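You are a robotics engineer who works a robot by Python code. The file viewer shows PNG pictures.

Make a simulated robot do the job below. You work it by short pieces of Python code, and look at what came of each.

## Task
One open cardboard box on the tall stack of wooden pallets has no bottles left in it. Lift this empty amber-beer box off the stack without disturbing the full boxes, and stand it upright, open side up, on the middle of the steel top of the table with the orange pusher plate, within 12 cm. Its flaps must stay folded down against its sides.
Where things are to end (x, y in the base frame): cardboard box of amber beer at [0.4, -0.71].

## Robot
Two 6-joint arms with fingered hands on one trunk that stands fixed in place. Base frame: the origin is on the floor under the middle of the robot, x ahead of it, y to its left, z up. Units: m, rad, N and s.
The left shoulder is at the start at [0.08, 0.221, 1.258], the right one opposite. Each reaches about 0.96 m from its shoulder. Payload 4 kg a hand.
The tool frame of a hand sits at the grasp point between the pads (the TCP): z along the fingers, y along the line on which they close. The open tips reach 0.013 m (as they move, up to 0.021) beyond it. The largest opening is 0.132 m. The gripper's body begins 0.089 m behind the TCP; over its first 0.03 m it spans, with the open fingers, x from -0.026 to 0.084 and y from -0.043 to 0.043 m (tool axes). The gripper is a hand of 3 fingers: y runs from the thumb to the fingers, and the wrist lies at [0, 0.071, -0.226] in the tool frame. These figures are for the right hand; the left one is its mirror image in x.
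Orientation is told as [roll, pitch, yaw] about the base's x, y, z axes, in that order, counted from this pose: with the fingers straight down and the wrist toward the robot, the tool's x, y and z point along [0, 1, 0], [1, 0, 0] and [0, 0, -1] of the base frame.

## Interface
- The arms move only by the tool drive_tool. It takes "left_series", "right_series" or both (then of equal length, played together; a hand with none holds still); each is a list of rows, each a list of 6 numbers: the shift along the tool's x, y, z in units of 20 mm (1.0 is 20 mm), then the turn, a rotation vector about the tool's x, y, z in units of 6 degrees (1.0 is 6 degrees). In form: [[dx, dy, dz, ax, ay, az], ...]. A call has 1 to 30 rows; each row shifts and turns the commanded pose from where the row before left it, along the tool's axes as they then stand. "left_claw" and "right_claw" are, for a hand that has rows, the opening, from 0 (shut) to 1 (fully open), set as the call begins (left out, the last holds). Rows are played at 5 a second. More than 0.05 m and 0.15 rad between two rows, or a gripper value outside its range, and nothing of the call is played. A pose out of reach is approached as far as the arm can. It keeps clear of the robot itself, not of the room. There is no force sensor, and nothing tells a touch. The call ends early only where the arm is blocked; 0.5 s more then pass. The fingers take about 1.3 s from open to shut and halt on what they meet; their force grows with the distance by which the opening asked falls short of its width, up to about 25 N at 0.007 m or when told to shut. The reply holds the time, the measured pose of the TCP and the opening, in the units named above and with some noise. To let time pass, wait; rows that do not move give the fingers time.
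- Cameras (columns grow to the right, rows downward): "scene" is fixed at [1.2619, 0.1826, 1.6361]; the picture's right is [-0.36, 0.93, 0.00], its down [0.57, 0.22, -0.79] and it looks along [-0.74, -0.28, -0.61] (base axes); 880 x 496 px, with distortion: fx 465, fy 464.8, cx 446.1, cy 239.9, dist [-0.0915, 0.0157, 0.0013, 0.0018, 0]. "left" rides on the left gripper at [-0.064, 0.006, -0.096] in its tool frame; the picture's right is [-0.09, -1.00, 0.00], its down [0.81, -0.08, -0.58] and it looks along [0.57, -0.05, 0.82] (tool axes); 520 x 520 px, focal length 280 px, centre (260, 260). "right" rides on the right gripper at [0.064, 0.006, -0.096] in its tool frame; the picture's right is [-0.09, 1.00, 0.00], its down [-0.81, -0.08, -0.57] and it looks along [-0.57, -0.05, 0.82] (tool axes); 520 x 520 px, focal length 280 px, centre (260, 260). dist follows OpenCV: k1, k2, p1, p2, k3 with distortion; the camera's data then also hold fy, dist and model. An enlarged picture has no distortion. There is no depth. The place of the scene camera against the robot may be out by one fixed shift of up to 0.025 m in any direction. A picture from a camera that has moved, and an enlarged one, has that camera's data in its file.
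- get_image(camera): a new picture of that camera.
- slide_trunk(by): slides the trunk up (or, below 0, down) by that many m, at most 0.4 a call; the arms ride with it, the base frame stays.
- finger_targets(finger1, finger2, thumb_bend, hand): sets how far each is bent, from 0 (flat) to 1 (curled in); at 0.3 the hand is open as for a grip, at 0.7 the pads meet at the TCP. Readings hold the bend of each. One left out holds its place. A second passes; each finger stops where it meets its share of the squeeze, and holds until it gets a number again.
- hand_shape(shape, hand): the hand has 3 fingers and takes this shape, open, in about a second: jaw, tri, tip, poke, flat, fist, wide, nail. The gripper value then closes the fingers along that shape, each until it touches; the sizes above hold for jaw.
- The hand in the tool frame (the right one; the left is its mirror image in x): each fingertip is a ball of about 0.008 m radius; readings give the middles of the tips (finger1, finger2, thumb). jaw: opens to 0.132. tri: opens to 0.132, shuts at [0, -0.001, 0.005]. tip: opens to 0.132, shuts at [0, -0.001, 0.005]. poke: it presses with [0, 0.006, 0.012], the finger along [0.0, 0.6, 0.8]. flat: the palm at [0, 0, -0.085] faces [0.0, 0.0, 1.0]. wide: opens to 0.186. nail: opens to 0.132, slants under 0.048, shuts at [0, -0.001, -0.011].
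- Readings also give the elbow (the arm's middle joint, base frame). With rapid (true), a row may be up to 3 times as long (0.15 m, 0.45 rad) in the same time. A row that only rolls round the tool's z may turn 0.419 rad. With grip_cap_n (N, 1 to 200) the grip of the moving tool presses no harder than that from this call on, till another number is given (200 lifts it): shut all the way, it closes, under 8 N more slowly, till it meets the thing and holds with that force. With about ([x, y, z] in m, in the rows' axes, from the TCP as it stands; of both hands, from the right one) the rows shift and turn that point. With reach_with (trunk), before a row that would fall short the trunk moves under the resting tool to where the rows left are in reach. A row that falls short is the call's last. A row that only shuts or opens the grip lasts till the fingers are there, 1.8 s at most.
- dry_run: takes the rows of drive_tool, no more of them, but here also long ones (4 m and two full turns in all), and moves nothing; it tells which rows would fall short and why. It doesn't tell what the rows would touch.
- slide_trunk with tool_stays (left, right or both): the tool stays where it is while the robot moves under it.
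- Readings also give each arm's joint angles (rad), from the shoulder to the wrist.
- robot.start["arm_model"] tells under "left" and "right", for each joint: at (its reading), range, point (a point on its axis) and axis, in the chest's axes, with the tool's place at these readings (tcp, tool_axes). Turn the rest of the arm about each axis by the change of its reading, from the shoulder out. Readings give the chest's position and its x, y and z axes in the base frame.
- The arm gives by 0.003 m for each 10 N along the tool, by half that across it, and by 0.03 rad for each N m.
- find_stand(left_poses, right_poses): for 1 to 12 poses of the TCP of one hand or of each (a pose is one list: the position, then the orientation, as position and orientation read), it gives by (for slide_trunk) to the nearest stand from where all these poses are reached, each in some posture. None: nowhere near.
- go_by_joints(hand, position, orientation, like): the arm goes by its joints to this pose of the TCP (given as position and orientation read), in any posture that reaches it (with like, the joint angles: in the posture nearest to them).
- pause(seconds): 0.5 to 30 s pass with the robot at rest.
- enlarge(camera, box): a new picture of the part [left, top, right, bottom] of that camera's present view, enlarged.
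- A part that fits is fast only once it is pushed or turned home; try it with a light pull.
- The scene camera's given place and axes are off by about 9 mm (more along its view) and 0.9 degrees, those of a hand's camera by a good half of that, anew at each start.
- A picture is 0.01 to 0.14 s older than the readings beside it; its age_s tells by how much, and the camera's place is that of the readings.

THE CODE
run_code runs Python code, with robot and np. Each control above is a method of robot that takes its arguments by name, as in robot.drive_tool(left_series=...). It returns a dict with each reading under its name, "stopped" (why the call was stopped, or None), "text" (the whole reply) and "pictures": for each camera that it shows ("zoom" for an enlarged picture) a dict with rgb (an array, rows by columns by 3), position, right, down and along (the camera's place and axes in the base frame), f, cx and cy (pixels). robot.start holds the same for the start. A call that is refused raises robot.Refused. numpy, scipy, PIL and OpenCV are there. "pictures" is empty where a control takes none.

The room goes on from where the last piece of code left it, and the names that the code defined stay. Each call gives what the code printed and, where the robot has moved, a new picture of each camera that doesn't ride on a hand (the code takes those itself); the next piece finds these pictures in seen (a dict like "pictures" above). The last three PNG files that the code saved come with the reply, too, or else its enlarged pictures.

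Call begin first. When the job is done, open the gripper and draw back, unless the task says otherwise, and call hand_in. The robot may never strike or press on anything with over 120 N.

Request:
begin()

```text
The code runs in /workdir/runs/start0.
time_s: 0.0
left_position: [0.7277, 0.2212, 0.7283]
left_orientation: [0.0, -0.5, -0.001]
left_grip_width: 0.1316
left_shape: jaw
left_bend: [0.3, 0.3, 0.3]
left_fingertips: [[-0.0116, 0.0735, 0.0046], [0.0115, 0.0738, 0.0049], [-0.0006, -0.0753, 0.004]]
left_joint angles: [0.0, 0.644, 0.0, 0.981, 0.0, -1.822, 0.0]
left_elbow: [0.3333, 0.2201, 0.9789]
right_position: [0.2351, -0.2447, 1.3198]
right_orientation: [0.001, 0.002, 0.001]
right_grip_width: 0.132
right_shape: jaw
right_bend: [0.3, 0.3, 0.3]
right_fingertips: [[0.0123, 0.0741, 0.0053], [-0.0119, 0.0736, 0.0045], [0.0, -0.074, 0.0048]]
right_joint angles: [0.108, 1.421, 0.0, 2.295, 0.073, 1.874, -0.061]
right_elbow: [0.4534, -0.2619, 1.2411]
trunk travel left (down, up): [-0.511, 0.329]
chest position: [0.0036, -0.0002, 1.2591]
chest axes: [[1.0, 0.0004, -0.0033], [-0.0004, 1.0, 0.0002], [0.0033, -0.0001, 1.0]]
at 0 s; pictures: scene
```

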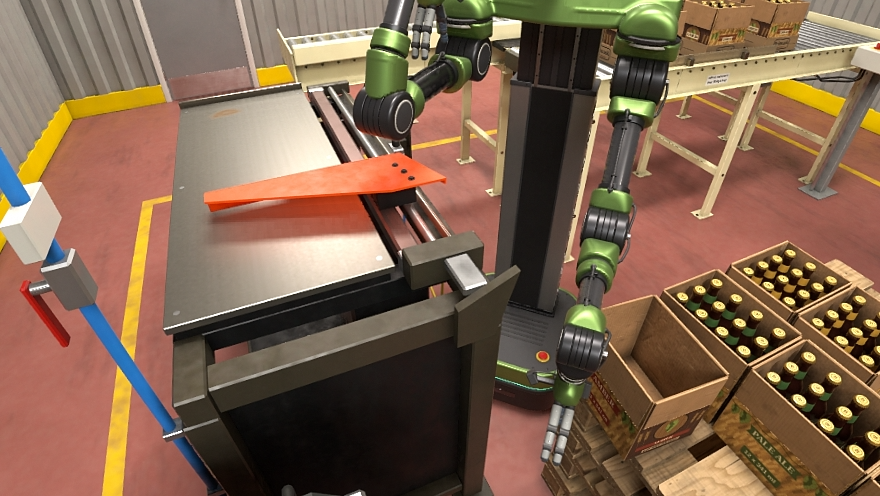

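```python
import json
from PIL import Image
s=robot.start
for k,v in s.items():
    if k!='pictures': print(k, v)
for c,p in s['pictures'].items():
    print(c,{k:v for k,v in p.items() if k!='rgb'})
def save(p,name): Image.fromarray(np.asarray(p['rgb']).astype('uint8')).save(name)
L=robot.get_image(camera='left'); R=robot.get_image(camera='right')
save(L['pictures']['left'],'l.png'); save(R['pictures']['right'],'r.png')
print({k:v for k,v in L['pictures']['left'].items() if k!='rgb'})
z=robot.enlarge(camera='scene',box=[540,230,880,496]); save(z['pictures']['zoom'],'z.png')
print({k:v for k,v in z['pictures']['zoom'].items() if k!='rgb'})
```

```text
stopped None
text time_s: 0.0
left_position: [0.7277, 0.2212, 0.7283]
left_orientation: [0.0, -0.5, -0.001]
left_grip_width: 0.1316
left_shape: jaw
left_bend: [0.3, 0.3, 0.3]
left_fingertips: [[-0.0116, 0.0735, 0.0046], [0.0115, 0.0738, 0.0049], [-0.0006, -0.0753, 0.004]]
left_joint angles: [0.0, 0.644, 0.0, 0.981, 0.0, -1.822, 0.0]
left_elbow: [0.3333, 0.2201, 0.9789]
right_position: [0.2351, -0.2447, 1.3198]
right_orientation: [0.001, 0.002, 0.001]
right_grip_width: 0.132
right_shape: jaw
right_bend: [0.3, 0.3, 0.3]
right_fingertips: [[0.0123, 0.0741, 0.0053], [-0.0119, 0.0736, 0.0045], [0.0, -0.074, 0.0048]]
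right_joint angles: [0.108, 1.421, 0.0, 2.295, 0.073, 1.874, -0.061]
right_elbow: [0.4534, -0.2619, 1.2411]
trunk travel left (down, up): [-0.511, 0.329]
chest position: [0.0036, -0.0002, 1.2591]
chest axes: [[1.0, 0.0004, -0.0033], [-0.0004, 1.0, 0.0002], [0.0033, -0.0001, 1.0]]
time_s 0.0
left_position [0.7277, 0.2212, 0.7283]
left_orientation [0.0, -0.5, -0.001]
left_grip_width 0.1316
left_shape jaw
left_bend [0.3, 0.3, 0.3]
left_fingertips [[-0.0116, 0.0735, 0.0046], [0.0115, 0.0738, 0.0049], [-0.0006, -0.0753, 0.004]]
left_joint angles [0.0, 0.644, 0.0, 0.981, 0.0, -1.822, 0.0]
left_elbow [0.3333, 0.2201, 0.9789]
right_position [0.2351, -0.2447, 1.3198]
right_orientation [0.001, 0.002, 0.001]
right_grip_width 0.132
right_shape jaw
right_bend [0.3, 0.3, 0.3]
right_fingertips [[0.0123, 0.0741, 0.0053], [-0.0119, 0.0736, 0.0045], [0.0, -0.074, 0.0048]]
right_joint angles [0.108, 1.421, 0.0, 2.295, 0.073, 1.874, -0.061]
right_elbow [0.4534, -0.2619, 1.2411]
trunk travel left (down, up) [-0.511, 0.329]
chest position [0.0036, -0.0002, 1.2591]
chest axes [[1.0, 0.0004, -0.0033], [-0.0004, 1.0, 0.0002], [0.0033, -0.0001, 1.0]]
arm_model {'left': {'at': [0.0, 0.64385, 0.0, 0.9814, 0.0, -1.82125, 0.0], 'range': [[-1.8675, 1.8675], [-1.15192, 2.16421], [0.0, 0.0], [0.03491, 2.56563], [-2.86234, 2.86234], [-2.00713, 2.00713], [-3.00197, 3.00197]], 'point': [[0.0755, 0.221, 0.104], [0.0759, 0.221, 0.0004], [0.1437, 0.221, -0.0894], [0.3322, 0.221, -0.2759], [0.4437, 0.221, -0.3075], [0.6759, 0.221, -0.294], [0.6625, 0.221, -0.3628]], 'axis': [[-0.0033, 0.0002, 1.0], [0.0, -1.0, 0.0002], [0.0, 0.0, 0.0], [0.0, -1.0, 0.0002], [-0.9983, 0.0, -0.0578], [0.0, -1.0, 0.0001], [0.1915, 0.0001, 0.9815]], 'slides': [False, False, False, False, False, False, False], 'tcp': [0.7232, 0.2209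, -0.5257], 'tool_axes': [[0.0, 1.0, -0.0001], [0.875, 0.0001, 0.4842], [0.4842, -0.0001, -0.875]]}, 'right': {'at': [0.10856, 1.42052, 0.0, 2.29511, 0.07313, 1.87396, -0.06178], 'range': [[-1.8675, 1.8675], [-1.15192, 2.16421], [0.0, 0.0], [0.03491, 2.56563], [-2.86234, 2.86234], [-2.00713, 2.00713], [-3.00197, 3.00197]], 'point': [[0.0755, -0.2206, 0.104], [0.0759, -0.2206, 0.0004], [0.1865, -0.2327, -0.016], [0.4501, -0.2614, -0.0169], [0.4224, -0.2584, 0.0955], [0.2962, -0.2447, 0.2904], [0.2515, -0.2448, 0.2365]], 'axis': [[0.0033, -0.0002, -1.0], [-0.1084, -0.9941, -0.0002], [0.0, 0.0, 0.0], [-0.1084, -0.9941, -0.0002], [-0.5426, 0.059, 0.8379], [-0.0472, -0.9981, 0.0397], [-0.6385, -0.0004, -0.7697]], 'slides': [False, False, False, False, False, False, False], 'tcp': [0.2268, -0.2448, 0.0643], 'tool_axes': [[-0.0004, 1.0, -0.0002], [1.0, 0.0004, 0.0056], [0.0056, -0.0002, -1.0]]}}
scene {'position': array([1.2619, 0.1826, 1.6361]), 'right': array([-0.3572,  0.934 ,  0.    ]), 'down': array([ 0.5736,  0.2194, -0.7892]), 'along': array([-0.7371, -0.2819, -0.6142]), 'f': 465.0, 'cx': 446.1, 'cy': 239.9, 'fy': 464.8, 'dist': array([-0.0915,  0.0157,  0.0013,  0.0018,  0.    ]), 'model': 'radial', 'age_s': 0.103}
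right {'position': array([ 0.2414, -0.182 ,  1.4164]), 'right': array([ 0.9958, -0.0916, -0.0024]), 'down': array([-0.0736, -0.8152,  0.5743]), 'along': array([-0.0546, -0.5717, -0.8186]), 'f': 279.9, 'cx': 260.0, 'cy': 260.0, 'age_s': 0.081}
left {'position': array([0.6864, 0.157 , 0.8139]), 'right': array([-0.8743, -0.0939, -0.4762]), 'down': array([-0.3422,  0.8151,  0.4675]), 'along': array([ 0.3442,  0.5717, -0.7448]), 'f': 279.9, 'cx': 260.0, 'cy': 260.0, 'age_s': 0.091}
{'position': array([0.6864, 0.157 , 0.8139]), 'right': array([-0.8743, -0.0939, -0.4762]), 'down': array([-0.3422,  0.8151,  0.4675]), 'along': array([ 0.3442,  0.5717, -0.7448]), 'f': 279.9, 'cx': 260.0, 'cy': 260.0, 'age_s': 0.091}
{'position': array([1.2619, 0.1826, 1.6361]), 'right': array([-0.3572,  0.934 ,  0.    ]), 'down': array([ 0.5736,  0.2194, -0.7892]), 'along': array([-0.7371, -0.2819, -0.6142]), 'f': 789.9, 'cx': 10.7, 'cy': 19.1, 'age_s': 0.103}
at 0 s; pictures: l.png, r.png, z.png
```

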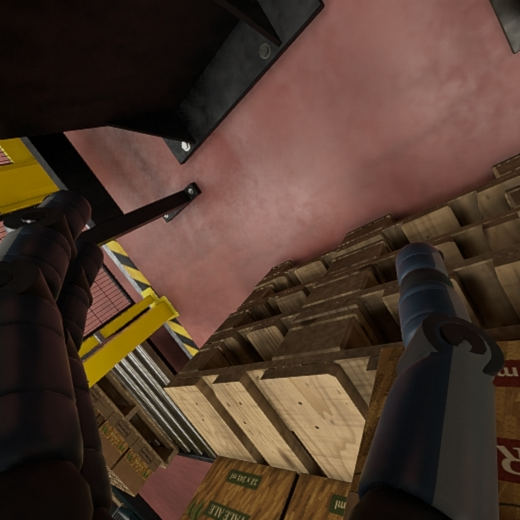

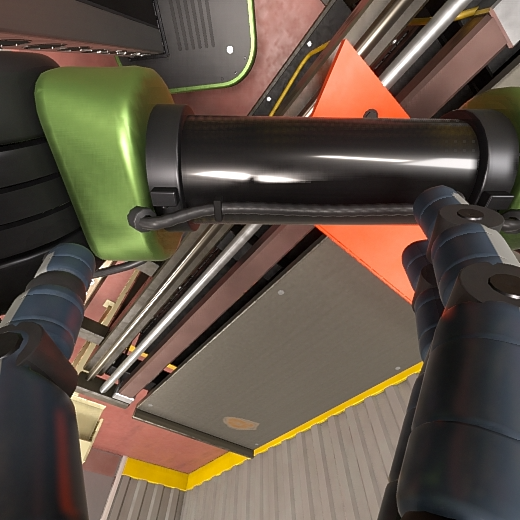

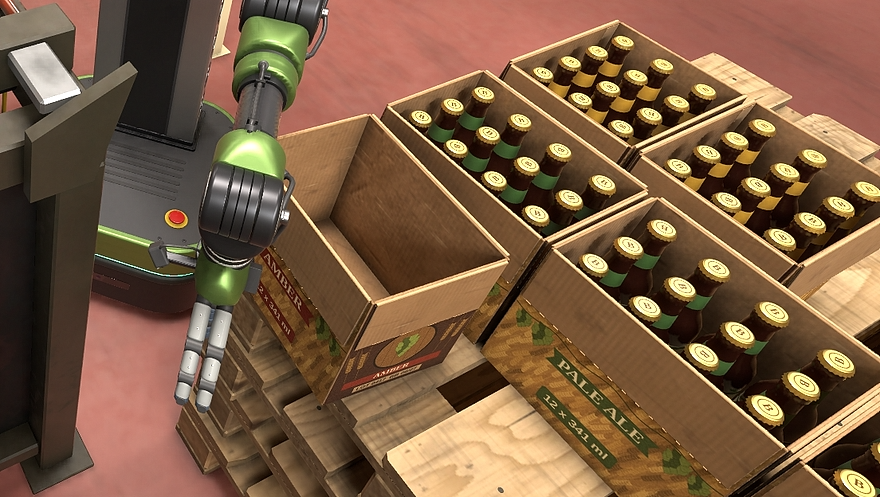

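```python
import cv2
from scipy.spatial.transform import Rotation as Rot
np.set_printoptions(precision=4,suppress=True)
def ray(p,u,v):
    fy=p.get('fy',p['f'])
    if 'dist' in p and p['dist'] is not None:
        K=np.array([[p['f'],0,p['cx']],[0,fy,p['cy']],[0,0,1]])
        x,y=cv2.undistortPoints(np.array([[[u,v]]],float),K,np.array(p['dist'],float))[0,0]
    else:
        x=(u-p['cx'])/p['f']; y=(v-p['cy'])/fy
    d=np.array(p['along'])+x*np.array(p['right'])+y*np.array(p['down'])
    return np.array(p['position']),d/np.linalg.norm(d)
def onz(p,u,v,z):
    o,d=ray(p,u,v); return o+d*(z-o[2])/d[2]
def proj(p,X):
    X=np.atleast_2d(X)-p['position']
    c=np.stack([X@p['right'],X@p['down'],X@p['along']],1)
    fy=p.get('fy',p['f'])
    K=np.array([[p['f'],0,p['cx']],[0,fy,p['cy']],[0,0,1]])
    d=np.array(p['dist'],float) if 'dist' in p else np.zeros(5)
    return cv2.projectPoints(c,np.zeros(3),np.zeros(3),K,d)[0][:,0]
def tri(*obs):
    A=np.zeros((3,3));b=np.zeros(3);rs=[]
    for p,u,v in obs:
        o,d=ray(p,u,v);M=np.eye(3)-np.outer(d,d);A+=M;b+=M@o;rs.append((o,M))
    X=np.linalg.solve(A,b)
    return X,[float(np.linalg.norm(M@(X-o))) for o,M in rs]
Z0=z['pictures']['zoom']; S0=s['pictures']['scene']; L0=L['pictures']['left']; R0=R['pictures']['right']
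for h in [0.8,0.85,0.9,0.95,1.0]:
    print(h,[onz(Z0,*q,h)[:2] for q in [(376,115),(508,258),(375,303)]])
for h in [0.55,0.6,0.65,0.7]:
    print(h,[onz(Z0,*q,h)[:2] for q in [(328,405),(463,335)]])
for h in [0.8,0.85,0.9,0.95,1.0]:
    print(h,[onz(S0,*q,h)[:2] for q in [(164,329),(393,266),(299,89),(181,106)]])
z1=robot.enlarge(camera='scene',box=[140,60,540,360]); save(z1['pictures']['zoom'],'z1.png')
z2=robot.enlarge(camera='scene',box=[560,280,760,480]); save(z2['pictures']['zoom'],'z2.png')
Z1=z1['pictures']['zoom'];Z2=z2['pictures']['zoom']
```

```text
0.8 [array([0.2814, 0.3907]), array([0.4889, 0.5477]), array([0.6141, 0.3947])]
0.85 [array([0.34  , 0.3782]), array([0.5351, 0.5259]), array([0.6528, 0.382 ])]
0.9 [array([0.3987, 0.3658]), array([0.5814, 0.5041]), array([0.6915, 0.3693])]
0.95 [array([0.4573, 0.3533]), array([0.6276, 0.4822]), array([0.7303, 0.3566])]
1.0 [array([0.5159, 0.3409]), array([0.6738, 0.4604]), array([0.769 , 0.3439])]
0.55 [array([0.6097, 0.4004]), array([0.43  , 0.5805])]
0.6 [array([0.6397, 0.3904]), array([0.4683, 0.5622])]
0.65 [array([0.6697, 0.3803]), array([0.5066, 0.5439])]
0.7 [array([0.6998, 0.3703]), array([0.5449, 0.5256])]
0.8 [array([ 0.8312, -0.7158]), array([ 0.4189, -0.2953]), array([-0.6651, -1.3765]), array([-0.2851, -1.8227])]
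0.85 [array([ 0.8569, -0.6621]), array([ 0.4694, -0.2667]), array([-0.5499, -1.2832]), array([-0.1926, -1.7027])]
0.9 [array([ 0.8827, -0.6083]), array([ 0.5198, -0.2381]), array([-0.4347, -1.19  ]), array([-0.1001, -1.5828])]
0.95 [array([ 0.9084, -0.5546]), array([ 0.5702, -0.2096]), array([-0.3194, -1.0968]), array([-0.0076, -1.4629])]
1.0 [array([ 0.9342, -0.5009]), array([ 0.6206, -0.181 ]), array([-0.2042, -1.0035]), array([ 0.085, -1.343])]
at 0 s; pictures: z1.png, z2.png
```

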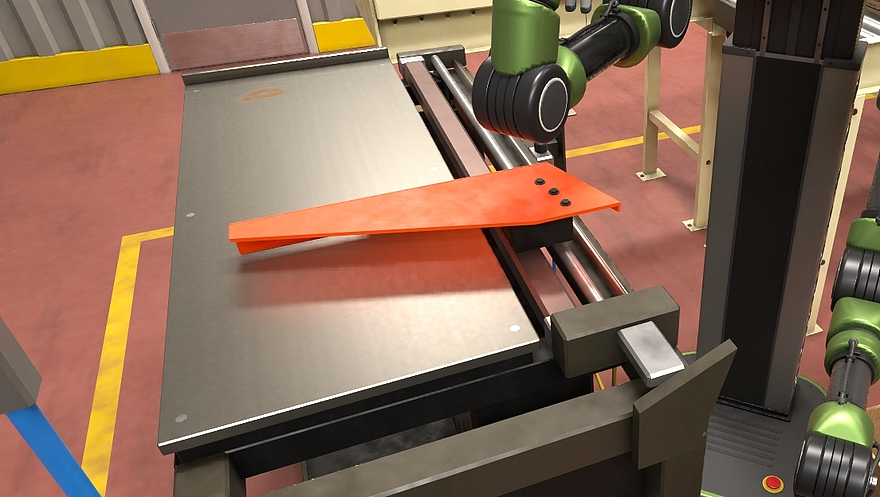

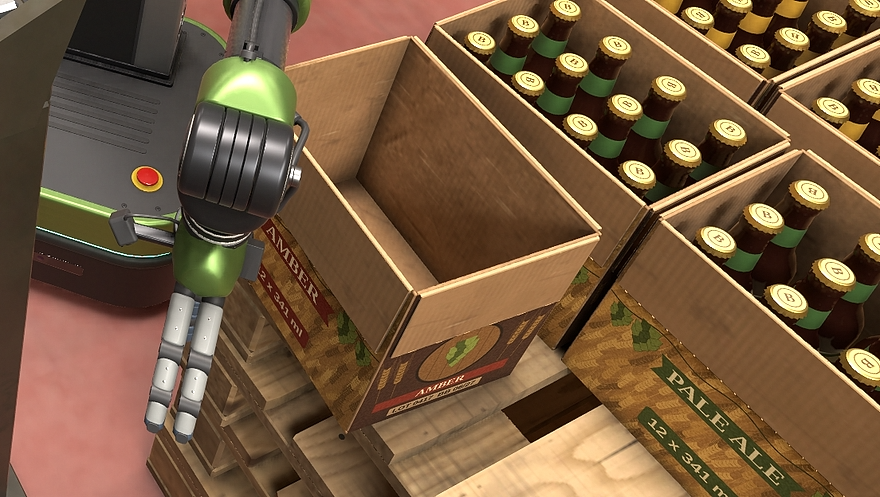

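```python
print(tri((Z1,260,95),(R0,240,423)))
print(tri((Z1,434,169),(R0,281,292)))
print(tri((Z1,190,214),(R0,398,368)))
print(tri((Z1,386,56),(R0,135,410)))
print(tri((Z1,184,84),(R0,254,453)))
print('pusher tip', tri((Z1,620,203),(R0,345,38)))
print('pusher bolt', tri((Z1,553,191),(R0,371,115)))
# box bottom corner
print(tri((Z2,345,434),(L0,380,347)))
for nm,d in (('l',L0),):
    im=Image.fromarray(d['rgb'].astype('uint8')).crop((260,260,520,520)).resize((1040,1040),Image.BICUBIC); im.save('lc.png')
```

```text
(array([ 0.0896, -1.1203,  0.9902]), [0.009507754192516949, 0.00950775419251712])
(array([ 0.249 , -0.5685,  0.9932]), [0.006807344121375899, 0.0068073441213758095])
(array([ 0.5365, -0.8602,  0.992 ]), [0.00943916884434375, 0.009439168844343782])
(array([-0.2114, -0.9988,  0.9953]), [0.008130176886233097, 0.008130176886233504])
(array([ 0.1145, -1.3138,  1.0005]), [0.006200371919845233, 0.006200371919845539])
pusher tip (array([ 0.3297, -0.1712,  1.0528]), [0.0027475072901322894, 0.0027475072901323007])
pusher bolt (array([ 0.3646, -0.255 ,  1.0714]), [0.016269632761314094, 0.016269632761314063])
(array([0.6435, 0.3816, 0.5891]), [0.005469516399106344, 0.005469516399106336])
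at 0 s; pictures: lc.png
```

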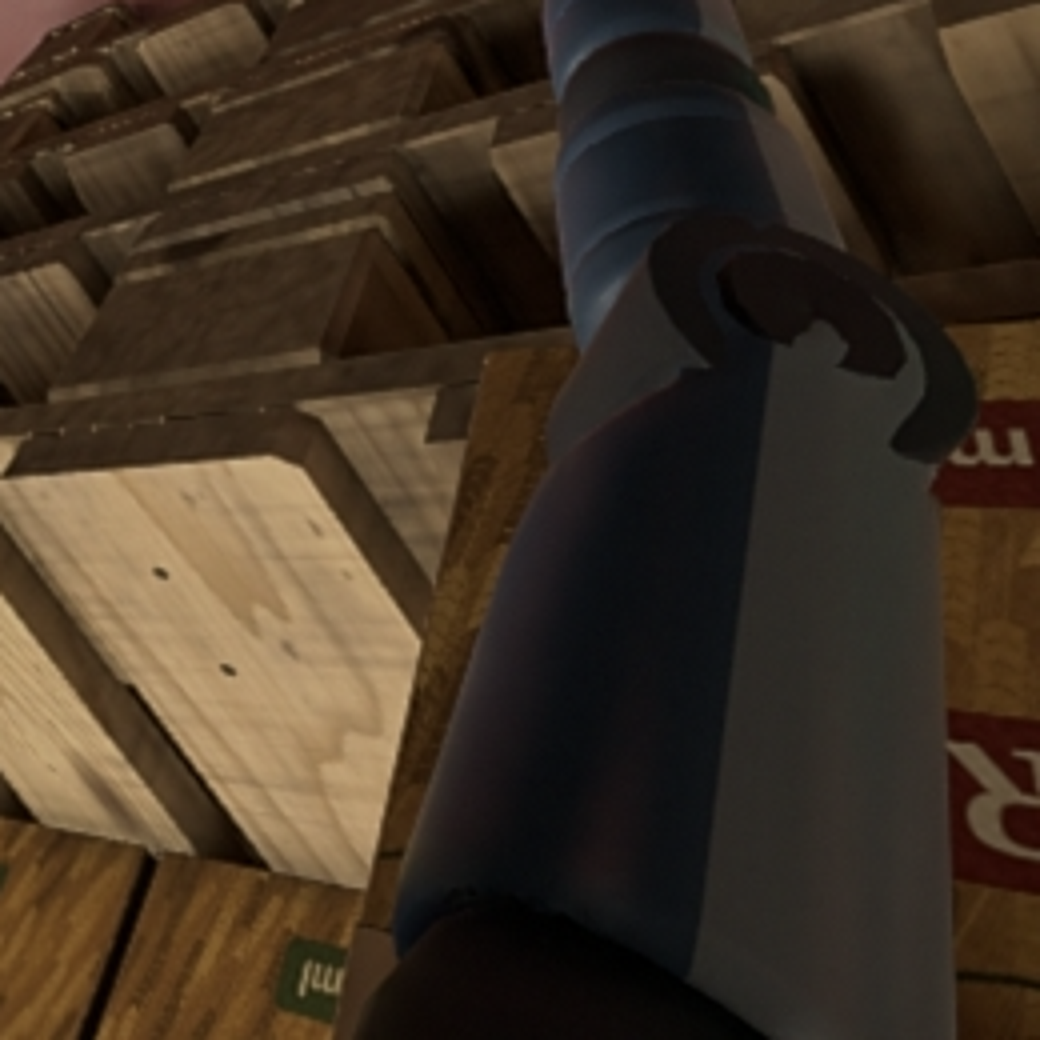

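```python
print('foot',onz(Z0,55,462,0.01), onz(Z0,92,463,0.0),onz(Z0,35,487,0.0))
for h in [0.95,1.0,1.05,1.1]:
    print(h,'guard',onz(Z1,731,340,h)[:2],onz(Z1,634,403,h)[:2],'block',onz(Z1,662,286,h)[:2],onz(Z1,551,316,h)[:2],'ptip',onz(Z1,229,224,h)[:2],onz(Z1,230,240,h)[:2],onz(Z1,545,163,h)[:2],onz(Z1,620,203,h)[:2])
print([onz(Z1,*q,0.992) for q in [(158,444),(539,340),(386,56),(184,84)]])
AM=s['arm_model']
chest0=np.array(s['chest position'])
def fk(hand,q,chest=None,full=False):
    m=AM[hand]; chest=chest0 if chest is None else chest
    Rm=np.eye(3);t=np.zeros(3);pts=[]
    for i in range(7):
        p=np.array(m['point'][i]);a=np.array(m['axis'][i])
        pts.append(Rm@p+t+chest)
        if np.linalg.norm(a)<0.5: continue
        Ri=Rot.from_rotvec(a/np.linalg.norm(a)*(q[i]-m['at'][i])).as_matrix()
        t=Rm@(p-Ri@p)+t; Rm=Rm@Ri
    P=Rm@np.array(m['tcp'])+t+chest; A=Rm@np.array(m['tool_axes']).T
    return (P,A,pts) if full else (P,A)
Rref=np.array([[0,1,0],[1,0,0],[0,0,-1.]]).T
def o2R(o): return Rot.from_euler('xyz',o).as_matrix()@Rref
def R2o(Rm): return Rot.from_matrix(Rm@Rref.T).as_euler('xyz')
print(o2R(s['left_orientation']), fk('left',s['left_joint angles']))
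from scipy.optimize import least_squares
idx=[0,1,3,4,5,6]
def ik(hand,P,Rm,chest=None,q0=None,n=25):
    rg=np.array(AM[hand]['range'])[idx]; sols=[]
    rng=np.random.default_rng(0)
    starts=[np.clip(np.array(q0)[idx],rg[:,0]+1e-4,rg[:,1]-1e-4)] if q0 is not None else [rng.uniform(rg[:,0],rg[:,1]) for _ in range(n)]
    def f(x):
        q=np.zeros(7);q[idx]=x;p,A=fk(hand,q,chest)
        return np.r_[p-P,0.3*Rot.from_matrix(A@Rm.T).as_rotvec()]
    for x0 in starts:
        r=least_squares(f,x0,bounds=(rg[:,0],rg[:,1]),max_nfev=60)
        if np.linalg.norm(r.fun)<1e-3:
            q=np.zeros(7);q[idx]=r.x
            if not any(np.abs(q-w).max()<0.05 for w in sols): sols.append(q)
    return sols
```

```text
foot [0.5917 0.0187 0.01  ] [0.5635 0.086  0.    ] [ 0.6443 -0.0038  0.    ]
0.95 guard [0.4689 0.0492] [ 0.6351 -0.0378] block [ 0.3816 -0.0836] [ 0.5115 -0.2146] ptip [ 0.4812 -0.8564] [ 0.5209 -0.816 ] [ 0.0721 -0.4347] [ 0.1661 -0.2367]
1.0 guard [0.5267 0.0589] [ 0.6808 -0.0218] block [ 0.4457 -0.0642] [ 0.5662 -0.1856] ptip [ 0.5381 -0.7807] [ 0.5749 -0.7432] [ 0.1588 -0.3898] [ 0.246  -0.2061]
1.05 guard [0.5845 0.0686] [ 0.7265 -0.0057] block [ 0.5099 -0.0448] [ 0.6209 -0.1567] ptip [ 0.595  -0.7049] [ 0.6289 -0.6705] [ 0.2455 -0.3448] [ 0.3258 -0.1756]
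1.1 guard [0.6422 0.0783] [0.7721 0.0104] block [ 0.574  -0.0254] [ 0.6756 -0.1277] ptip [ 0.6519 -0.6292] [ 0.6829 -0.5977] [ 0.3322 -0.2998] [ 0.4057 -0.145 ]
[array([ 0.9293, -0.5119,  0.992 ]), array([ 0.6095, -0.1835,  0.992 ]), array([-0.2359, -1.0222,  0.992 ]), array([ 0.0881, -1.3499,  0.992 ])]
[[ 0.001   0.8776  0.4794]
 [ 1.     -0.0009 -0.0005]
 [-0.      0.4794 -0.8776]] (array([0.7266, 0.2207, 0.7333]), array([[ 0.    ,  0.8755,  0.4833],
       [ 1.    ,  0.0001, -0.0001],
       [-0.0001,  0.4833, -0.8755]]))
at 0 s; pictures: none, as the robot has not moved
```

```python
state={}
def upd(r):
    state.update({k:v for k,v in r.items() if k not in('pictures',)})
    return r
def show(r=None,hands=('left','right')):
    r=state if r is None else r
    print('t',r.get('time_s'),'stopped',r.get('stopped'),'chest',r.get('chest position'),r.get('trunk travel left (down, up)'))
    for h in hands:
        print(h,r[h+'_position'],r[h+'_orientation'],'w',r[h+'_grip_width'],'q',r[h+'_joint angles'],'elb',r[h+'_elbow'])
def pic(c,name=None):
    r=robot.get_image(camera=c); p=r['pictures'][c]
    if name: save(p,name)
    return p
def zoom(c,box,name=None):
    p=robot.enlarge(camera=c,box=box)['pictures']['zoom']
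    if name: save(p,name)
    return p
r=upd(robot.slide_trunk(by=0.30)); show(); print(r['text'])
L1=pic('left','l.png'); R1=pic('right','r.png')
```

```text
t 4.0 stopped None chest [0.0053, 0.0001, 1.5187] [-0.774, 0.066]
left [0.7281, 0.2218, 0.9898] [0.001, -0.496, 0.0] w 0.1316 q [0.0, 0.642, 0.0, 0.991, 0.0, -1.831, 0.0] elb [0.3342, 0.2211, 1.2415]
right [0.2365, -0.243, 1.5839] [-0.001, 0.002, 0.004] w 0.132 q [0.106, 1.426, 0.0, 2.29, 0.073, 1.873, -0.063] elb [0.4553, -0.2622, 1.5014]
time_s: 4.0
left_position: [0.7281, 0.2218, 0.9898]
left_orientation: [0.001, -0.496, 0.0]
left_grip_width: 0.1316
left_shape: jaw
left_bend: [0.3, 0.3, 0.3]
left_fingertips: [[-0.0116, 0.0735, 0.0046], [0.0115, 0.0738, 0.0049], [-0.0006, -0.0753, 0.004]]
left_joint angles: [0.0, 0.642, 0.0, 0.991, 0.0, -1.831, 0.0]
left_elbow: [0.3342, 0.2211, 1.2415]
right_position: [0.2365, -0.243, 1.5839]
right_orientation: [-0.001, 0.002, 0.004]
right_grip_width: 0.132
right_shape: jaw
right_bend: [0.3, 0.3, 0.3]
right_fingertips: [[0.0123, 0.0741, 0.0053], [-0.0119, 0.0736, 0.0045], [0.0, -0.074, 0.0048]]
right_joint angles: [0.106, 1.426, 0.0, 2.29, 0.073, 1.873, -0.063]
right_elbow: [0.4553, -0.2622, 1.5014]
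right hand out of reach, approached as far as the arm can: row 1 (row 1: the arm would meet the robot's body; short by 0.037 m and 0.0 rad)
trunk travel left (down, up): [-0.774, 0.066]
chest position: [0.0053, 0.0001, 1.5187]
chest axes: [[1.0, 0.0, -0.0035], [0.0, 1.0, 0.0001], [0.0035, -0.0001, 1.0]]
at 4 s; pictures: scene, l.png, r.png
```

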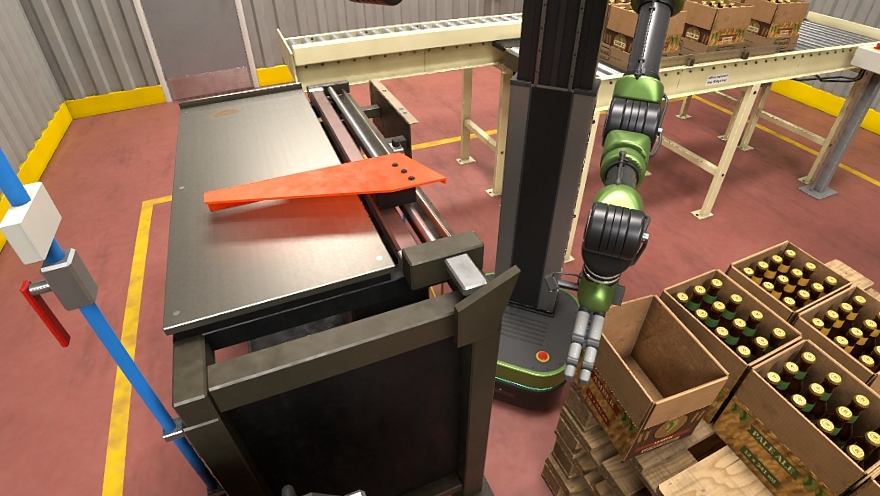

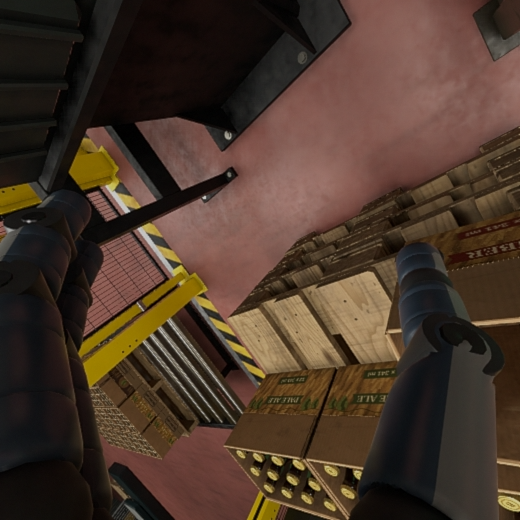

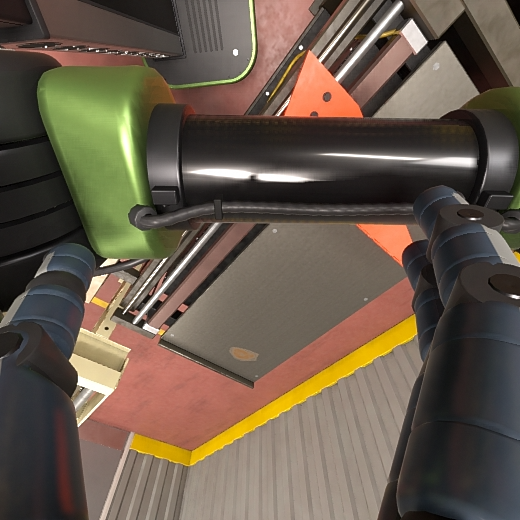

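```python
Z3=zoom('scene',[570,280,750,470],'z3.png')
def rep(hand,P,o,cz):
    ch=np.array([0.004,0,cz])
    so=ik(hand,np.array(P),o2R(np.radians(o)),ch)
    print(P,o,cz)
    for q in so:
        _,_,pts=fk(hand,q,ch,True); print('   ',q.round(2),'elb',pts[3].round(2),'wr',pts[5].round(2))
for cz in (1.2,1.35):
    rep('right',[0.382,0.309,0.80],[0,0,37],cz)
    rep('right',[0.382,0.309,0.80],[0,0,-143],cz)
    rep('right',[0.54,0.31,0.80],[0,0,127],cz)
    rep('right',[0.54,0.31,0.80],[0,0,-53],cz)
cz=1.55
rep('right',[0.30,-0.63,1.21],[0,0,-45],cz)
rep('right',[0.30,-0.63,1.21],[0,0,135],cz)
rep('right',[0.32,-0.79,1.21],[0,0,45],cz)
rep('right',[0.32,-0.79,1.21],[0,0,-135],cz)
rep('right',[0.46,-0.65,1.21],[0,0,45],cz)
rep('right',[0.46,-0.65,1.21],[0,0,-135],cz)
```

```text
[0.382, 0.309, 0.8] [0, 0, 37] 1.2
[0.382, 0.309, 0.8] [0, 0, -143] 1.2
    [-1.1   0.54  0.    1.52  2.85  1.42  0.41] elb [ 0.18 -0.02  0.9 ] wr [0.33 0.27 1.03]
    [-1.1   0.54  0.    1.52 -0.29 -1.42 -2.73] elb [ 0.18 -0.02  0.9 ] wr [0.33 0.27 1.03]
[0.54, 0.31, 0.8] [0, 0, 127] 1.2
[0.54, 0.31, 0.8] [0, 0, -53] 1.2
    [-0.76  1.08  0.    0.51  0.7  -1.52  1.67] elb [0.33 0.02 1.06] wr [0.58 0.25 1.03]
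    [-0.76  1.08  0.    0.51 -2.45  1.52 -1.47] elb [0.33 0.02 1.06] wr [0.58 0.25 1.03]
[0.382, 0.309, 0.8] [0, 0, 37] 1.35
[0.382, 0.309, 0.8] [0, 0, -143] 1.35
    [-1.11  0.46  0.    1.2   2.81  1.04  0.54] elb [ 0.17 -0.04  1.03] wr [0.33 0.27 1.03]
    [-1.11  0.46  0.    1.2  -0.33 -1.04 -2.6 ] elb [ 0.17 -0.04  1.03] wr [0.33 0.27 1.03]
[0.54, 0.31, 0.8] [0, 0, 127] 1.35
[0.54, 0.31, 0.8] [0, 0, -53] 1.35
[0.3, -0.63, 1.21] [0, 0, -45] 1.55
[0.3, -0.63, 1.21] [0, 0, 135] 1.55
    [ 1.13  0.29  0.    2.13  0.22 -1.75  2.91] elb [ 0.14 -0.35  1.2 ] wr [ 0.25 -0.58  1.44]
[0.32, -0.79, 1.21] [0, 0, 45] 1.55
    [1.06 0.73 0.   1.36 2.45 1.8  1.03] elb [ 0.22 -0.46  1.3 ] wr [ 0.37 -0.74  1.44]
    [ 1.06  0.73  0.    1.36 -0.69 -1.8  -2.11] elb [ 0.22 -0.46  1.3 ] wr [ 0.37 -0.74  1.44]
[0.32, -0.79, 1.21] [0, 0, -135] 1.55
[0.46, -0.65, 1.21] [0, 0, 45] 1.55
[0.46, -0.65, 1.21] [0, 0, -135] 1.55
at 4 s; pictures: z3.png
```

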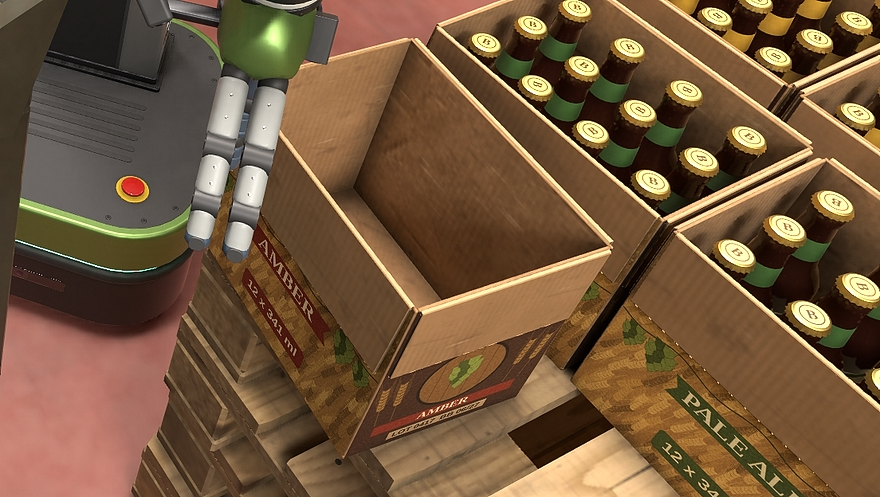

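```python
from scipy.spatial.transform import Slerp
print('conveyor legs',[onz(S0,*q,0).round(2) for q in [(703,215),(818,192),(466,161),(493,192),(565,262),(643,174)]])
for h in (0.0,0.3,0.6,0.7,0.8): print(h,'pipe',onz(S0,215,490,h).round(2),onz(S0,175,432,h).round(2))
def cur(h): return np.array(state[h+'_position']),o2R(state[h+'_orientation'])
def chest(): return np.array(state['chest position'])
def rows_for(start,poses,step=0.02,astep=0.08):
    P,A=start; rows=[]
    for Q,B in poses:
        Q=np.array(Q,float)
        ang=np.linalg.norm(Rot.from_matrix(A.T@B).as_rotvec())
        n=max(1,int(np.ceil(max(np.linalg.norm(Q-P)/step,ang/astep)-1e-6)))
        sl=Slerp([0,1],Rot.from_matrix([A,B])); P0=P.copy()
        for i in range(1,n+1):
            Pn=P0+(Q-P0)*i/n; An=sl(i/n).as_matrix()
            rows.append(list(map(float,np.r_[A.T@(Pn-P)/0.02,Rot.from_matrix(A.T@An).as_rotvec()/np.radians(6)])))
            P,A=Pn,An
    return rows
def dry(h,poses,**k):
    rows=rows_for(cur(h),poses,**k); print(len(rows),'rows')
    r=robot.dry_run(**{h+'_series':rows[:30]}); print(r['text']); return r
def move(h,poses,step=0.02,astep=0.08,start=None,**kw):
    rows=rows_for(cur(h) if start is None else start,poses,step,astep)
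    for i in range(0,len(rows),30):
        r=upd(robot.drive_tool(**{h+'_series':rows[i:i+30]},**kw))
        ex=[l for l in r['text'].split('\n') if 'reach' in l or 'block' in l or 'short' in l]
        if ex or r['stopped']:
            print('!!',ex,r['stopped']); break
    show(hands=(h,)); return r
qa=np.array(state['left_joint angles']); 
qb=np.array([0.15,0.62,0,1.55,0,-1.8,0]); qc=np.array([1.25,0.62,0,1.9,0,-1.55,0])
ps=[fk('left',qa+(qb-qa)*t,chest()) for t in np.linspace(0,1,4)[1:]]+[fk('left',qb+(qc-qb)*t,chest()) for t in np.linspace(0,1,8)[1:]]
for p in ps: print(p[0],R2o(p[1]))
dry('left',ps,step=0.045,astep=0.13)
```

```text
conveyor legs [array([-1.52,  0.86,  0.  ]), array([-2.16,  1.68,  0.  ]), array([-1.64, -0.77,  0.  ]), array([-1.29, -0.46,  0.  ]), array([-0.75,  0.1 ,  0.  ]), array([-1.92,  0.47,  0.  ])]
0.0 pipe [ 0.91 -0.82  0.  ] [ 0.8  -1.12  0.  ]
0.3 pipe [ 0.98 -0.63  0.3 ] [ 0.89 -0.88  0.3 ]
0.6 pipe [ 1.04 -0.45  0.6 ] [ 0.97 -0.64  0.6 ]
0.7 pipe [ 1.06 -0.39  0.7 ] [ 1.   -0.56  0.7 ]
0.8 pipe [ 1.08 -0.33  0.8 ] [ 1.03 -0.48  0.8 ]
[0.7648 0.2552 1.0676] [-0.0004 -0.6927  0.0503]
[0.786  0.2916 1.1465] [-0.0007 -0.8821  0.1006]
[0.7903 0.3281 1.2291] [-0.0013 -1.0714  0.1512]
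[0.77   0.4393 1.2587] [-0.0028 -1.1569  0.3098]
[0.7304 0.5458 1.2888] [-0.005  -1.2424  0.4691]
[0.6726 0.6442 1.3195] [-0.0085 -1.3278  0.6297]
[0.5985 0.7309 1.3505] [-0.0154 -1.4132  0.7938]
[0.5105 0.8031 1.3817] [-0.0378 -1.4984  0.9735]
[0.4116 0.8584 1.4129] [-2.9154 -1.5575 -2.2748]
[0.3053 0.8951 1.444 ] [-3.1094 -1.4726 -1.9236]
29 rows
every row is in reach
left fingertips at the last pose, as now bent (base frame): [[0.313, 0.889, 1.518], [0.29, 0.897, 1.518], [0.307, 0.905, 1.37]]
at 4 s; pictures: scene
```

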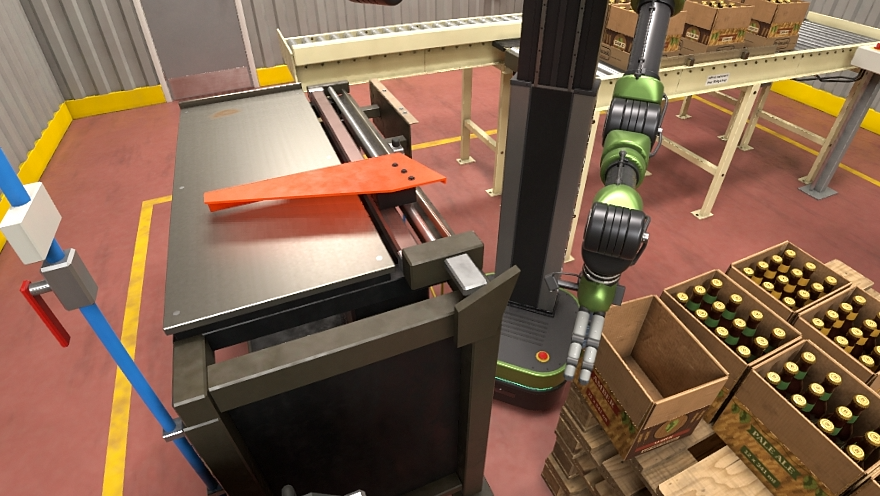

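```python
qc=np.array([1.45,0.70,0,1.85,0,-1.6,0])
ps=[fk('left',qa+(qb-qa)*t,chest()) for t in np.linspace(0,1,4)[1:]]
move('left',ps,step=0.03,astep=0.1)
L2=pic('left','l.png')
ps=[fk('left',qb+(qc-qb)*t,chest()) for t in np.linspace(0,1,8)[1:]]
move('left',ps,step=0.04,astep=0.12)
Z4=zoom('scene',[570,280,750,470],'z3.png')
```

```text
t 7.5 stopped None chest [0.0049, 0.0004, 1.5188] [-0.774, 0.066]
left [0.7881, 0.3276, 1.2311] [-0.013, -1.074, 0.156] w 0.1316 q [0.152, 0.614, 0.0, 1.58, 0.005, -1.815, 0.002] elb [0.3252, 0.2588, 1.2346]
t 14.2 stopped None chest [0.0028, 0.0015, 1.5196] [-0.774, 0.066]
left [0.1639, 0.9381, 1.4694] [-3.128, -1.487, -1.699] w 0.1316 q [1.457, 0.696, 0.0, 1.871, 0.005, -1.609, 0.0] elb [0.1095, 0.4877, 1.2571]
at 14 s; pictures: scene, l.png, z3.png
```

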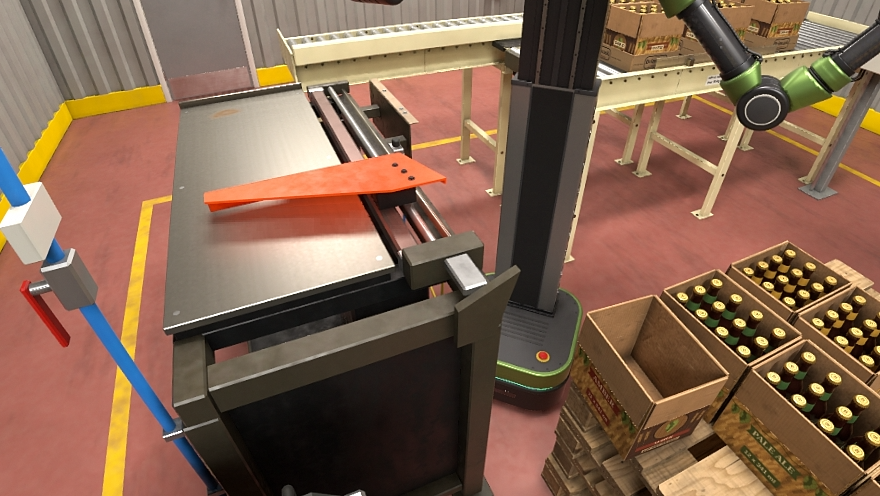

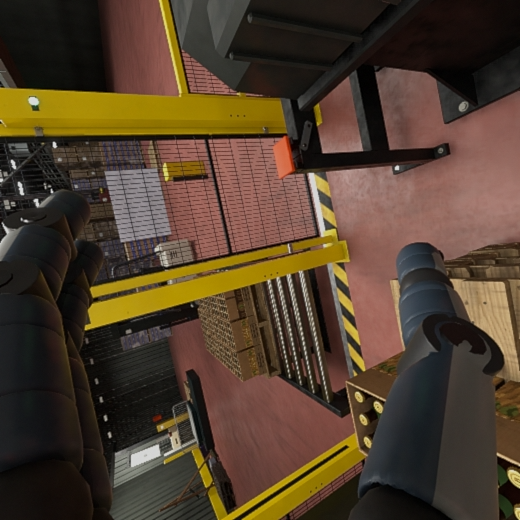

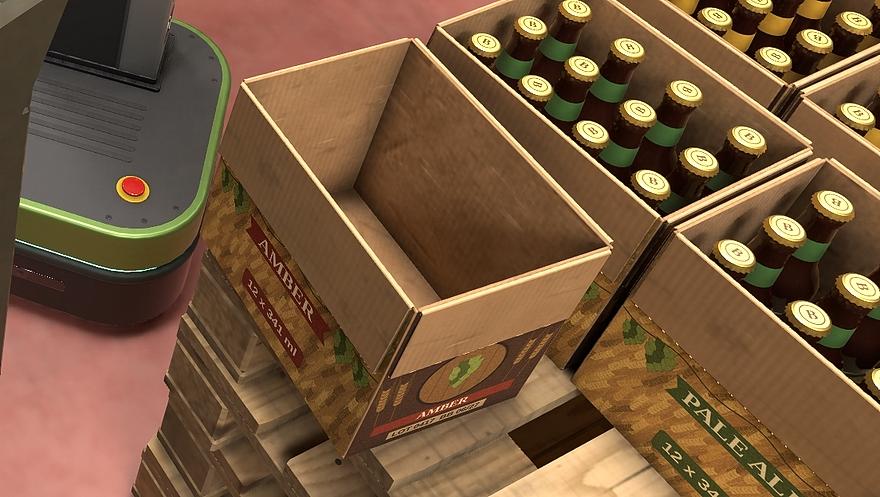

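```python
q0=np.array(state['right_joint angles'])
for P,o in (([0.62,-0.25,1.42],[0,0,155]),([0.60,-0.3,1.5],[0,-20,150]),([0.37,-0.68,1.35],[0,0,100]),([0.382,0.309,1.15],[0,0,-143])):
    rep('right',P,o,1.52)
q1=ik('right',np.array([0.62,-0.25,1.42]),o2R(np.radians([0,0,155])),chest())
for qq in q1:
    print(qq)
    for t in np.linspace(0,1,9):
        P,A,pts=fk('right',q0+(qq-q0)*t,chest(),True); print('  ',P.round(2),pts[3].round(2),pts[5].round(2))
```

```text
[0.62, -0.25, 1.42] [0, 0, 155] 1.52
[0.6, -0.3, 1.5] [0, -20, 150] 1.52
[0.37, -0.68, 1.35] [0, 0, 100] 1.52
[0.382, 0.309, 1.15] [0, 0, -143] 1.52
    [-1.1   0.57  0.    1.56  2.85  1.49  0.39] elb [ 0.19 -0.01  1.23] wr [0.33 0.27 1.38]
    [-1.1   0.57  0.    1.56 -0.29 -1.49 -2.75] elb [ 0.19 -0.01  1.23] wr [0.33 0.27 1.38]
at 14 s; pictures: none, as the robot has not moved
```

```python
SH=np.array([0.080,-0.2206])
def pose_az(az,r,z,rel,tilt=0):
    a=np.radians(az); P=np.r_[SH+r*np.array([np.cos(a),np.sin(a)]),z]
    A=o2R([0,0,np.radians(az+rel)])
    # tilt about tool x: positive = far end of the box up
    A=A@Rot.from_rotvec([np.radians(tilt),0,0]).as_matrix()
    return P,A
P,A=pose_az(0,0.55,1.3,160,15); print('tool z',A[:,2])
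qs=np.array([0,0.5,0,1.7,-0.3,-1.6,-2.7])
for z_ in (1.2,1.3,1.36):
  for r_ in (0.5,0.55,0.6,0.65):
    for rel in (140,157,170):
        out=[]
        for tilt in (0,10):
            so=ik('right',*pose_az(0,r_,z_,rel,tilt),np.array([0.004,0,1.57]),q0=qs)
            out.append(so[0].round(2) if so else None)
        print(z_,r_,rel,*out)
```

```text
tool z [ 0.2432 -0.0885 -0.9659]
1.2 0.5 140 [-0.1   0.35  0.    1.93 -0.49 -1.73 -2.56] [-0.17  0.27  0.    2.   -0.62 -1.6  -2.52]
1.2 0.5 157 [-0.06  0.32  0.    1.97 -0.29 -1.65 -2.8 ] [-0.11  0.22  0.    2.07 -0.38 -1.49 -2.77]
1.2 0.5 170 [-0.03  0.31  0.    1.99 -0.13 -1.62 -2.99] [-0.05  0.2   0.    2.1  -0.17 -1.44 -2.97]
1.2 0.55 140 [-0.09  0.46  0.    1.75 -0.48 -1.67 -2.53] [-0.15  0.38  0.    1.83 -0.61 -1.55 -2.5 ]
1.2 0.55 157 [-0.06  0.43  0.    1.8  -0.29 -1.58 -2.78] [-0.09  0.33  0.    1.9  -0.38 -1.44 -2.75]
1.2 0.55 170 [-0.03  0.42  0.    1.81 -0.13 -1.55 -2.98] [-0.04  0.31  0.    1.93 -0.17 -1.39 -2.97]
1.2 0.6 140 [-0.08  0.58  0.    1.55 -0.47 -1.59 -2.5 ] [-0.13  0.49  0.    1.64 -0.61 -1.48 -2.46]
1.2 0.6 157 [-0.05  0.55  0.    1.6  -0.29 -1.5  -2.76] [-0.09  0.45  0.    1.72 -0.37 -1.37 -2.74]
1.2 0.6 170 [-0.02  0.53  0.    1.62 -0.13 -1.47 -2.98] [-0.04  0.43  0.    1.75 -0.17 -1.32 -2.96]
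1.2 0.65 140 [-0.08  0.71  0.    1.31 -0.47 -1.49 -2.46] [-0.12  0.62  0.    1.42 -0.61 -1.4  -2.42]
1.2 0.65 157 [-0.05  0.67  0.    1.37 -0.29 -1.41 -2.74] [-0.08  0.57  0.    1.51 -0.38 -1.29 -2.71]
1.2 0.65 170 [-0.02  0.66  0.    1.4  -0.13 -1.37 -2.97] [-0.04  0.55  0.    1.55 -0.17 -1.24 -2.95]
1.3 0.5 140 [-0.1   0.53  0.    2.01 -0.52 -1.96 -2.68] [-0.17  0.45  0.    2.09 -0.65 -1.82 -2.68]
1.3 0.5 157 [-0.06  0.5   0.    2.05 -0.31 -1.9  -2.88] [-0.11  0.41  0.    2.16 -0.39 -1.75 -2.87]
1.3 0.5 170 None None
1.3 0.55 140 [-0.09  0.62  0.    1.82 -0.5  -1.87 -2.64] [-0.15  0.54  0.    1.91 -0.62 -1.75 -2.64]
1.3 0.55 157 [-0.06  0.6   0.    1.87 -0.3  -1.81 -2.85] [-0.09  0.5   0.    1.99 -0.38 -1.67 -2.85]
1.3 0.55 170 None None
1.3 0.6 140 [-0.08  0.72  0.    1.62 -0.48 -1.78 -2.6 ] [-0.13  0.64  0.    1.72 -0.61 -1.67 -2.59]
1.3 0.6 157 [-0.05  0.69  0.    1.67 -0.29 -1.72 -2.83] [-0.09  0.6   0.    1.8  -0.37 -1.59 -2.82]
1.3 0.6 170 [-0.02  0.68  0.    1.69 -0.13 -1.69 -3.  ] [-0.04  0.58  0.    1.83 -0.16 -1.56 -3.  ]
1.3 0.65 140 [-0.08  0.83  0.    1.39 -0.47 -1.67 -2.55] [-0.12  0.75  0.    1.51 -0.59 -1.58 -2.54]
1.3 0.65 157 [-0.05  0.8   0.    1.45 -0.28 -1.61 -2.8 ] [-0.08  0.7   0.    1.6  -0.36 -1.5  -2.79]
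1.3 0.65 170 [-0.02  0.79  0.    1.47 -0.13 -1.58 -2.99] [-0.04  0.68  0.    1.63 -0.16 -1.46 -2.99]
1.36 0.5 140 None [-0.17  0.58  0.    2.1  -0.67 -1.94 -2.78]
1.36 0.5 157 None [-0.11  0.55  0.    2.17 -0.4  -1.9  -2.93]
1.36 0.5 170 None None
1.36 0.55 140 [-0.09  0.74  0.    1.83 -0.52 -1.98 -2.71] [-0.15  0.66  0.    1.93 -0.64 -1.86 -2.72]
1.36 0.55 157 [-0.06  0.72  0.    1.88 -0.31 -1.93 -2.89] [-0.09  0.63  0.    2.   -0.38 -1.8  -2.9 ]
1.36 0.55 170 None None
1.36 0.6 140 [-0.08  0.83  0.    1.63 -0.49 -1.88 -2.65] [-0.13  0.75  0.    1.74 -0.62 -1.77 -2.66]
1.36 0.6 157 [-0.05  0.8   0.    1.68 -0.3  -1.83 -2.86] [-0.09  0.71  0.    1.82 -0.37 -1.71 -2.87]
1.36 0.6 170 None None
1.36 0.65 140 [-0.08  0.93  0.    1.4  -0.48 -1.77 -2.6 ] [-0.12  0.84  0.    1.53 -0.6  -1.67 -2.6 ]
1.36 0.65 157 [-0.05  0.9   0.    1.46 -0.29 -1.71 -2.83] [-0.08  0.8   0.    1.61 -0.36 -1.6  -2.83]
1.36 0.65 170 [-0.02  0.89  0.    1.48 -0.13 -1.69 -3.  ] None
at 14 s; pictures: none, as the robot has not moved
```

```python
Pt,At=pose_az(-25,0.58,1.32,150,10)
q1=ik('right',Pt,At,chest(),q0=qs)[0]; print(q1,Pt,R2o(At))
for t in np.linspace(0,1,11):
    P,A,pts=fk('right',q0+(q1-q0)*t,chest(),True); print('  ',P.round(2),pts[3].round(2),pts[5].round(2))
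```

```text
[ 0.3265  0.7125  0.      1.8583 -0.4829 -1.782  -2.8107] [ 0.6057 -0.4657  1.32  ] [0.     0.1745 2.1817]
   [ 0.23 -0.24  1.59] [ 0.45 -0.26  1.5 ] [ 0.3  -0.24  1.81]
   [ 0.17 -0.21  1.64] [ 0.45 -0.27  1.48] [ 0.33 -0.25  1.8 ]
   [ 0.16 -0.17  1.73] [ 0.44 -0.28  1.45] [ 0.37 -0.26  1.79]
   [ 0.21 -0.15  1.84] [ 0.44 -0.28  1.42] [ 0.4  -0.28  1.77]
   [ 0.32 -0.17  1.91] [ 0.43 -0.29  1.4 ] [ 0.43 -0.29  1.74]
   [ 0.47 -0.21  1.93] [ 0.42 -0.29  1.37] [ 0.45 -0.3   1.72]
   [ 0.61 -0.28  1.88] [ 0.41 -0.3   1.35] [ 0.48 -0.32  1.69]
   [ 0.71 -0.36  1.75] [ 0.39 -0.3   1.33] [ 0.5  -0.33  1.65]
   [ 0.74 -0.43  1.59] [ 0.37 -0.31  1.3 ] [ 0.52 -0.35  1.61]
   [ 0.7  -0.46  1.44] [ 0.36 -0.31  1.28] [ 0.53 -0.36  1.57]
   [ 0.61 -0.47  1.32] [ 0.34 -0.31  1.26] [ 0.54 -0.38  1.53]
at 14 s; pictures: none, as the robot has not moved
```

```python
try:
    r=upd(robot.go_by_joints(hand='right',position=list(map(float,Pt)),orientation=list(map(float,R2o(At))),like=list(map(float,q1))))
    print(r['text'])
    R2=pic('right','r.png')
except robot.Refused as e: print('refused',e)
```

```text
refused it found no way there; nothing moved
at 14 s; pictures: scene
```

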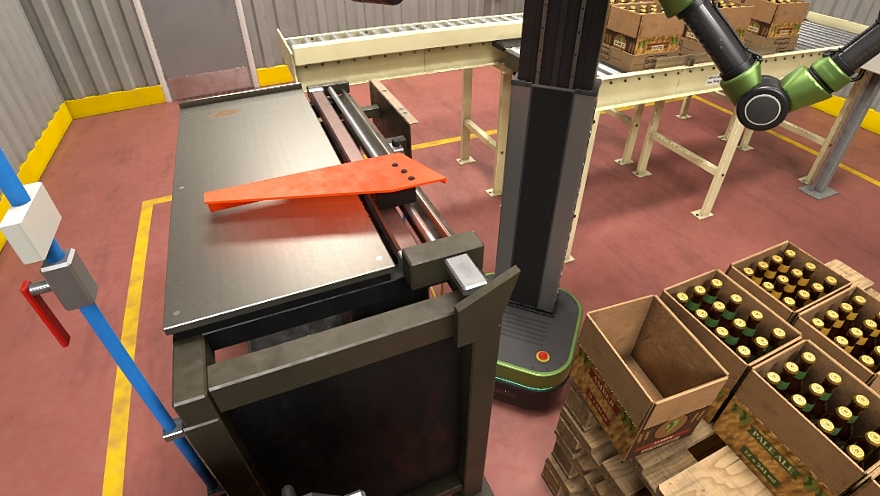

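```python
W=[q0,np.array([0.2,1.0,0,1.8,0.0,1.5,-0.3]),np.array([0.3,0.7,0,1.5,-0.2,0.5,-1.0]),np.array([0.32,0.6,0,1.5,-0.4,-0.6,-1.9]),q1]
for a,b in zip(W[:-1],W[1:]):
    Pa=fk('right',a,chest())[0];Pb=fk('right',b,chest())[0]
    print('leg')
    for t in np.linspace(0,1,5):
        P,A,pts=fk('right',a+(b-a)*t,chest(),True)
        u=(Pb-Pa)/np.linalg.norm(Pb-Pa); d=P-Pa; dev=np.linalg.norm(d-u*(d@u))
        print('  ',P.round(2),pts[3].round(2),pts[5].round(2),round(dev,3))
```

```text
leg
   [ 0.23 -0.24  1.59] [ 0.45 -0.26  1.5 ] [ 0.3  -0.24  1.81] 0.0
   [ 0.23 -0.24  1.61] [ 0.45 -0.27  1.46] [ 0.37 -0.26  1.8 ] 0.016
   [ 0.25 -0.24  1.63] [ 0.44 -0.28  1.43] [ 0.44 -0.28  1.77] 0.025
   [ 0.28 -0.24  1.65] [ 0.43 -0.28  1.39] [ 0.5  -0.29  1.72] 0.021
   [ 0.33 -0.24  1.67] [ 0.41 -0.29  1.35] [ 0.55 -0.32  1.66] 0.0
leg
   [ 0.33 -0.24  1.67] [ 0.41 -0.29  1.35] [ 0.55 -0.32  1.66] 0.0
   [ 0.39 -0.24  1.71] [ 0.39 -0.29  1.33] [ 0.58 -0.33  1.61] 0.051
   [ 0.49 -0.24  1.73] [ 0.38 -0.3   1.3 ] [ 0.6  -0.35  1.55] 0.078
   [ 0.6  -0.27  1.71] [ 0.36 -0.3   1.28] [ 0.62 -0.37  1.49] 0.064
   [ 0.71 -0.31  1.63] [ 0.34 -0.3   1.26] [ 0.62 -0.39  1.43] 0.0
leg
   [ 0.71 -0.31  1.63] [ 0.34 -0.3   1.26] [ 0.62 -0.39  1.43] 0.0
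   [ 0.78 -0.33  1.58] [ 0.33 -0.3   1.25] [ 0.62 -0.39  1.42] 0.048
   [ 0.83 -0.37  1.5 ] [ 0.32 -0.3   1.25] [ 0.62 -0.39  1.4 ] 0.066
   [ 0.85 -0.41  1.41] [ 0.32 -0.3   1.24] [ 0.61 -0.39  1.39] 0.05
   [ 0.83 -0.45  1.31] [ 0.31 -0.3   1.23] [ 0.61 -0.39  1.37] 0.0
leg
   [ 0.83 -0.45  1.31] [ 0.31 -0.3   1.23] [ 0.61 -0.39  1.37] 0.0
   [ 0.79 -0.47  1.31] [ 0.32 -0.3   1.24] [ 0.6  -0.39  1.42] 0.021
   [ 0.74 -0.48  1.3 ] [ 0.33 -0.3   1.25] [ 0.58 -0.39  1.46] 0.029
   [ 0.67 -0.48  1.31] [ 0.33 -0.3   1.25] [ 0.57 -0.38  1.5 ] 0.022
   [ 0.61 -0.47  1.32] [ 0.34 -0.31  1.26] [ 0.54 -0.38  1.53] 0.0
at 14 s; pictures: none, as the robot has not moved
```

```python
def goq(h,q):
    P,A=fk(h,q,chest())
    r=upd(robot.go_by_joints(hand=h,position=list(map(float,P)),orientation=list(map(float,R2o(A))),like=list(map(float,q))))
    show(hands=(h,)); return r
W=[np.array([0.2,1.0,0,1.8,0.0,1.5,-0.3]),np.array([0.25,0.62,0,1.7,-0.2,0.5,-1.0]),np.array([0.25,0.48,0,1.85,-0.4,-0.7,-1.9]),q1]
for w in W:
    print(fk('right',w,chest())[0])
    try: goq('right',w)
    except robot.Refused as e: print('refused',e); break
R2=pic('right','r.png')
```

```text
[ 0.3301 -0.2428  1.6677]
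refused it found no way there; nothing moved
at 14 s; pictures: scene, r.png
```

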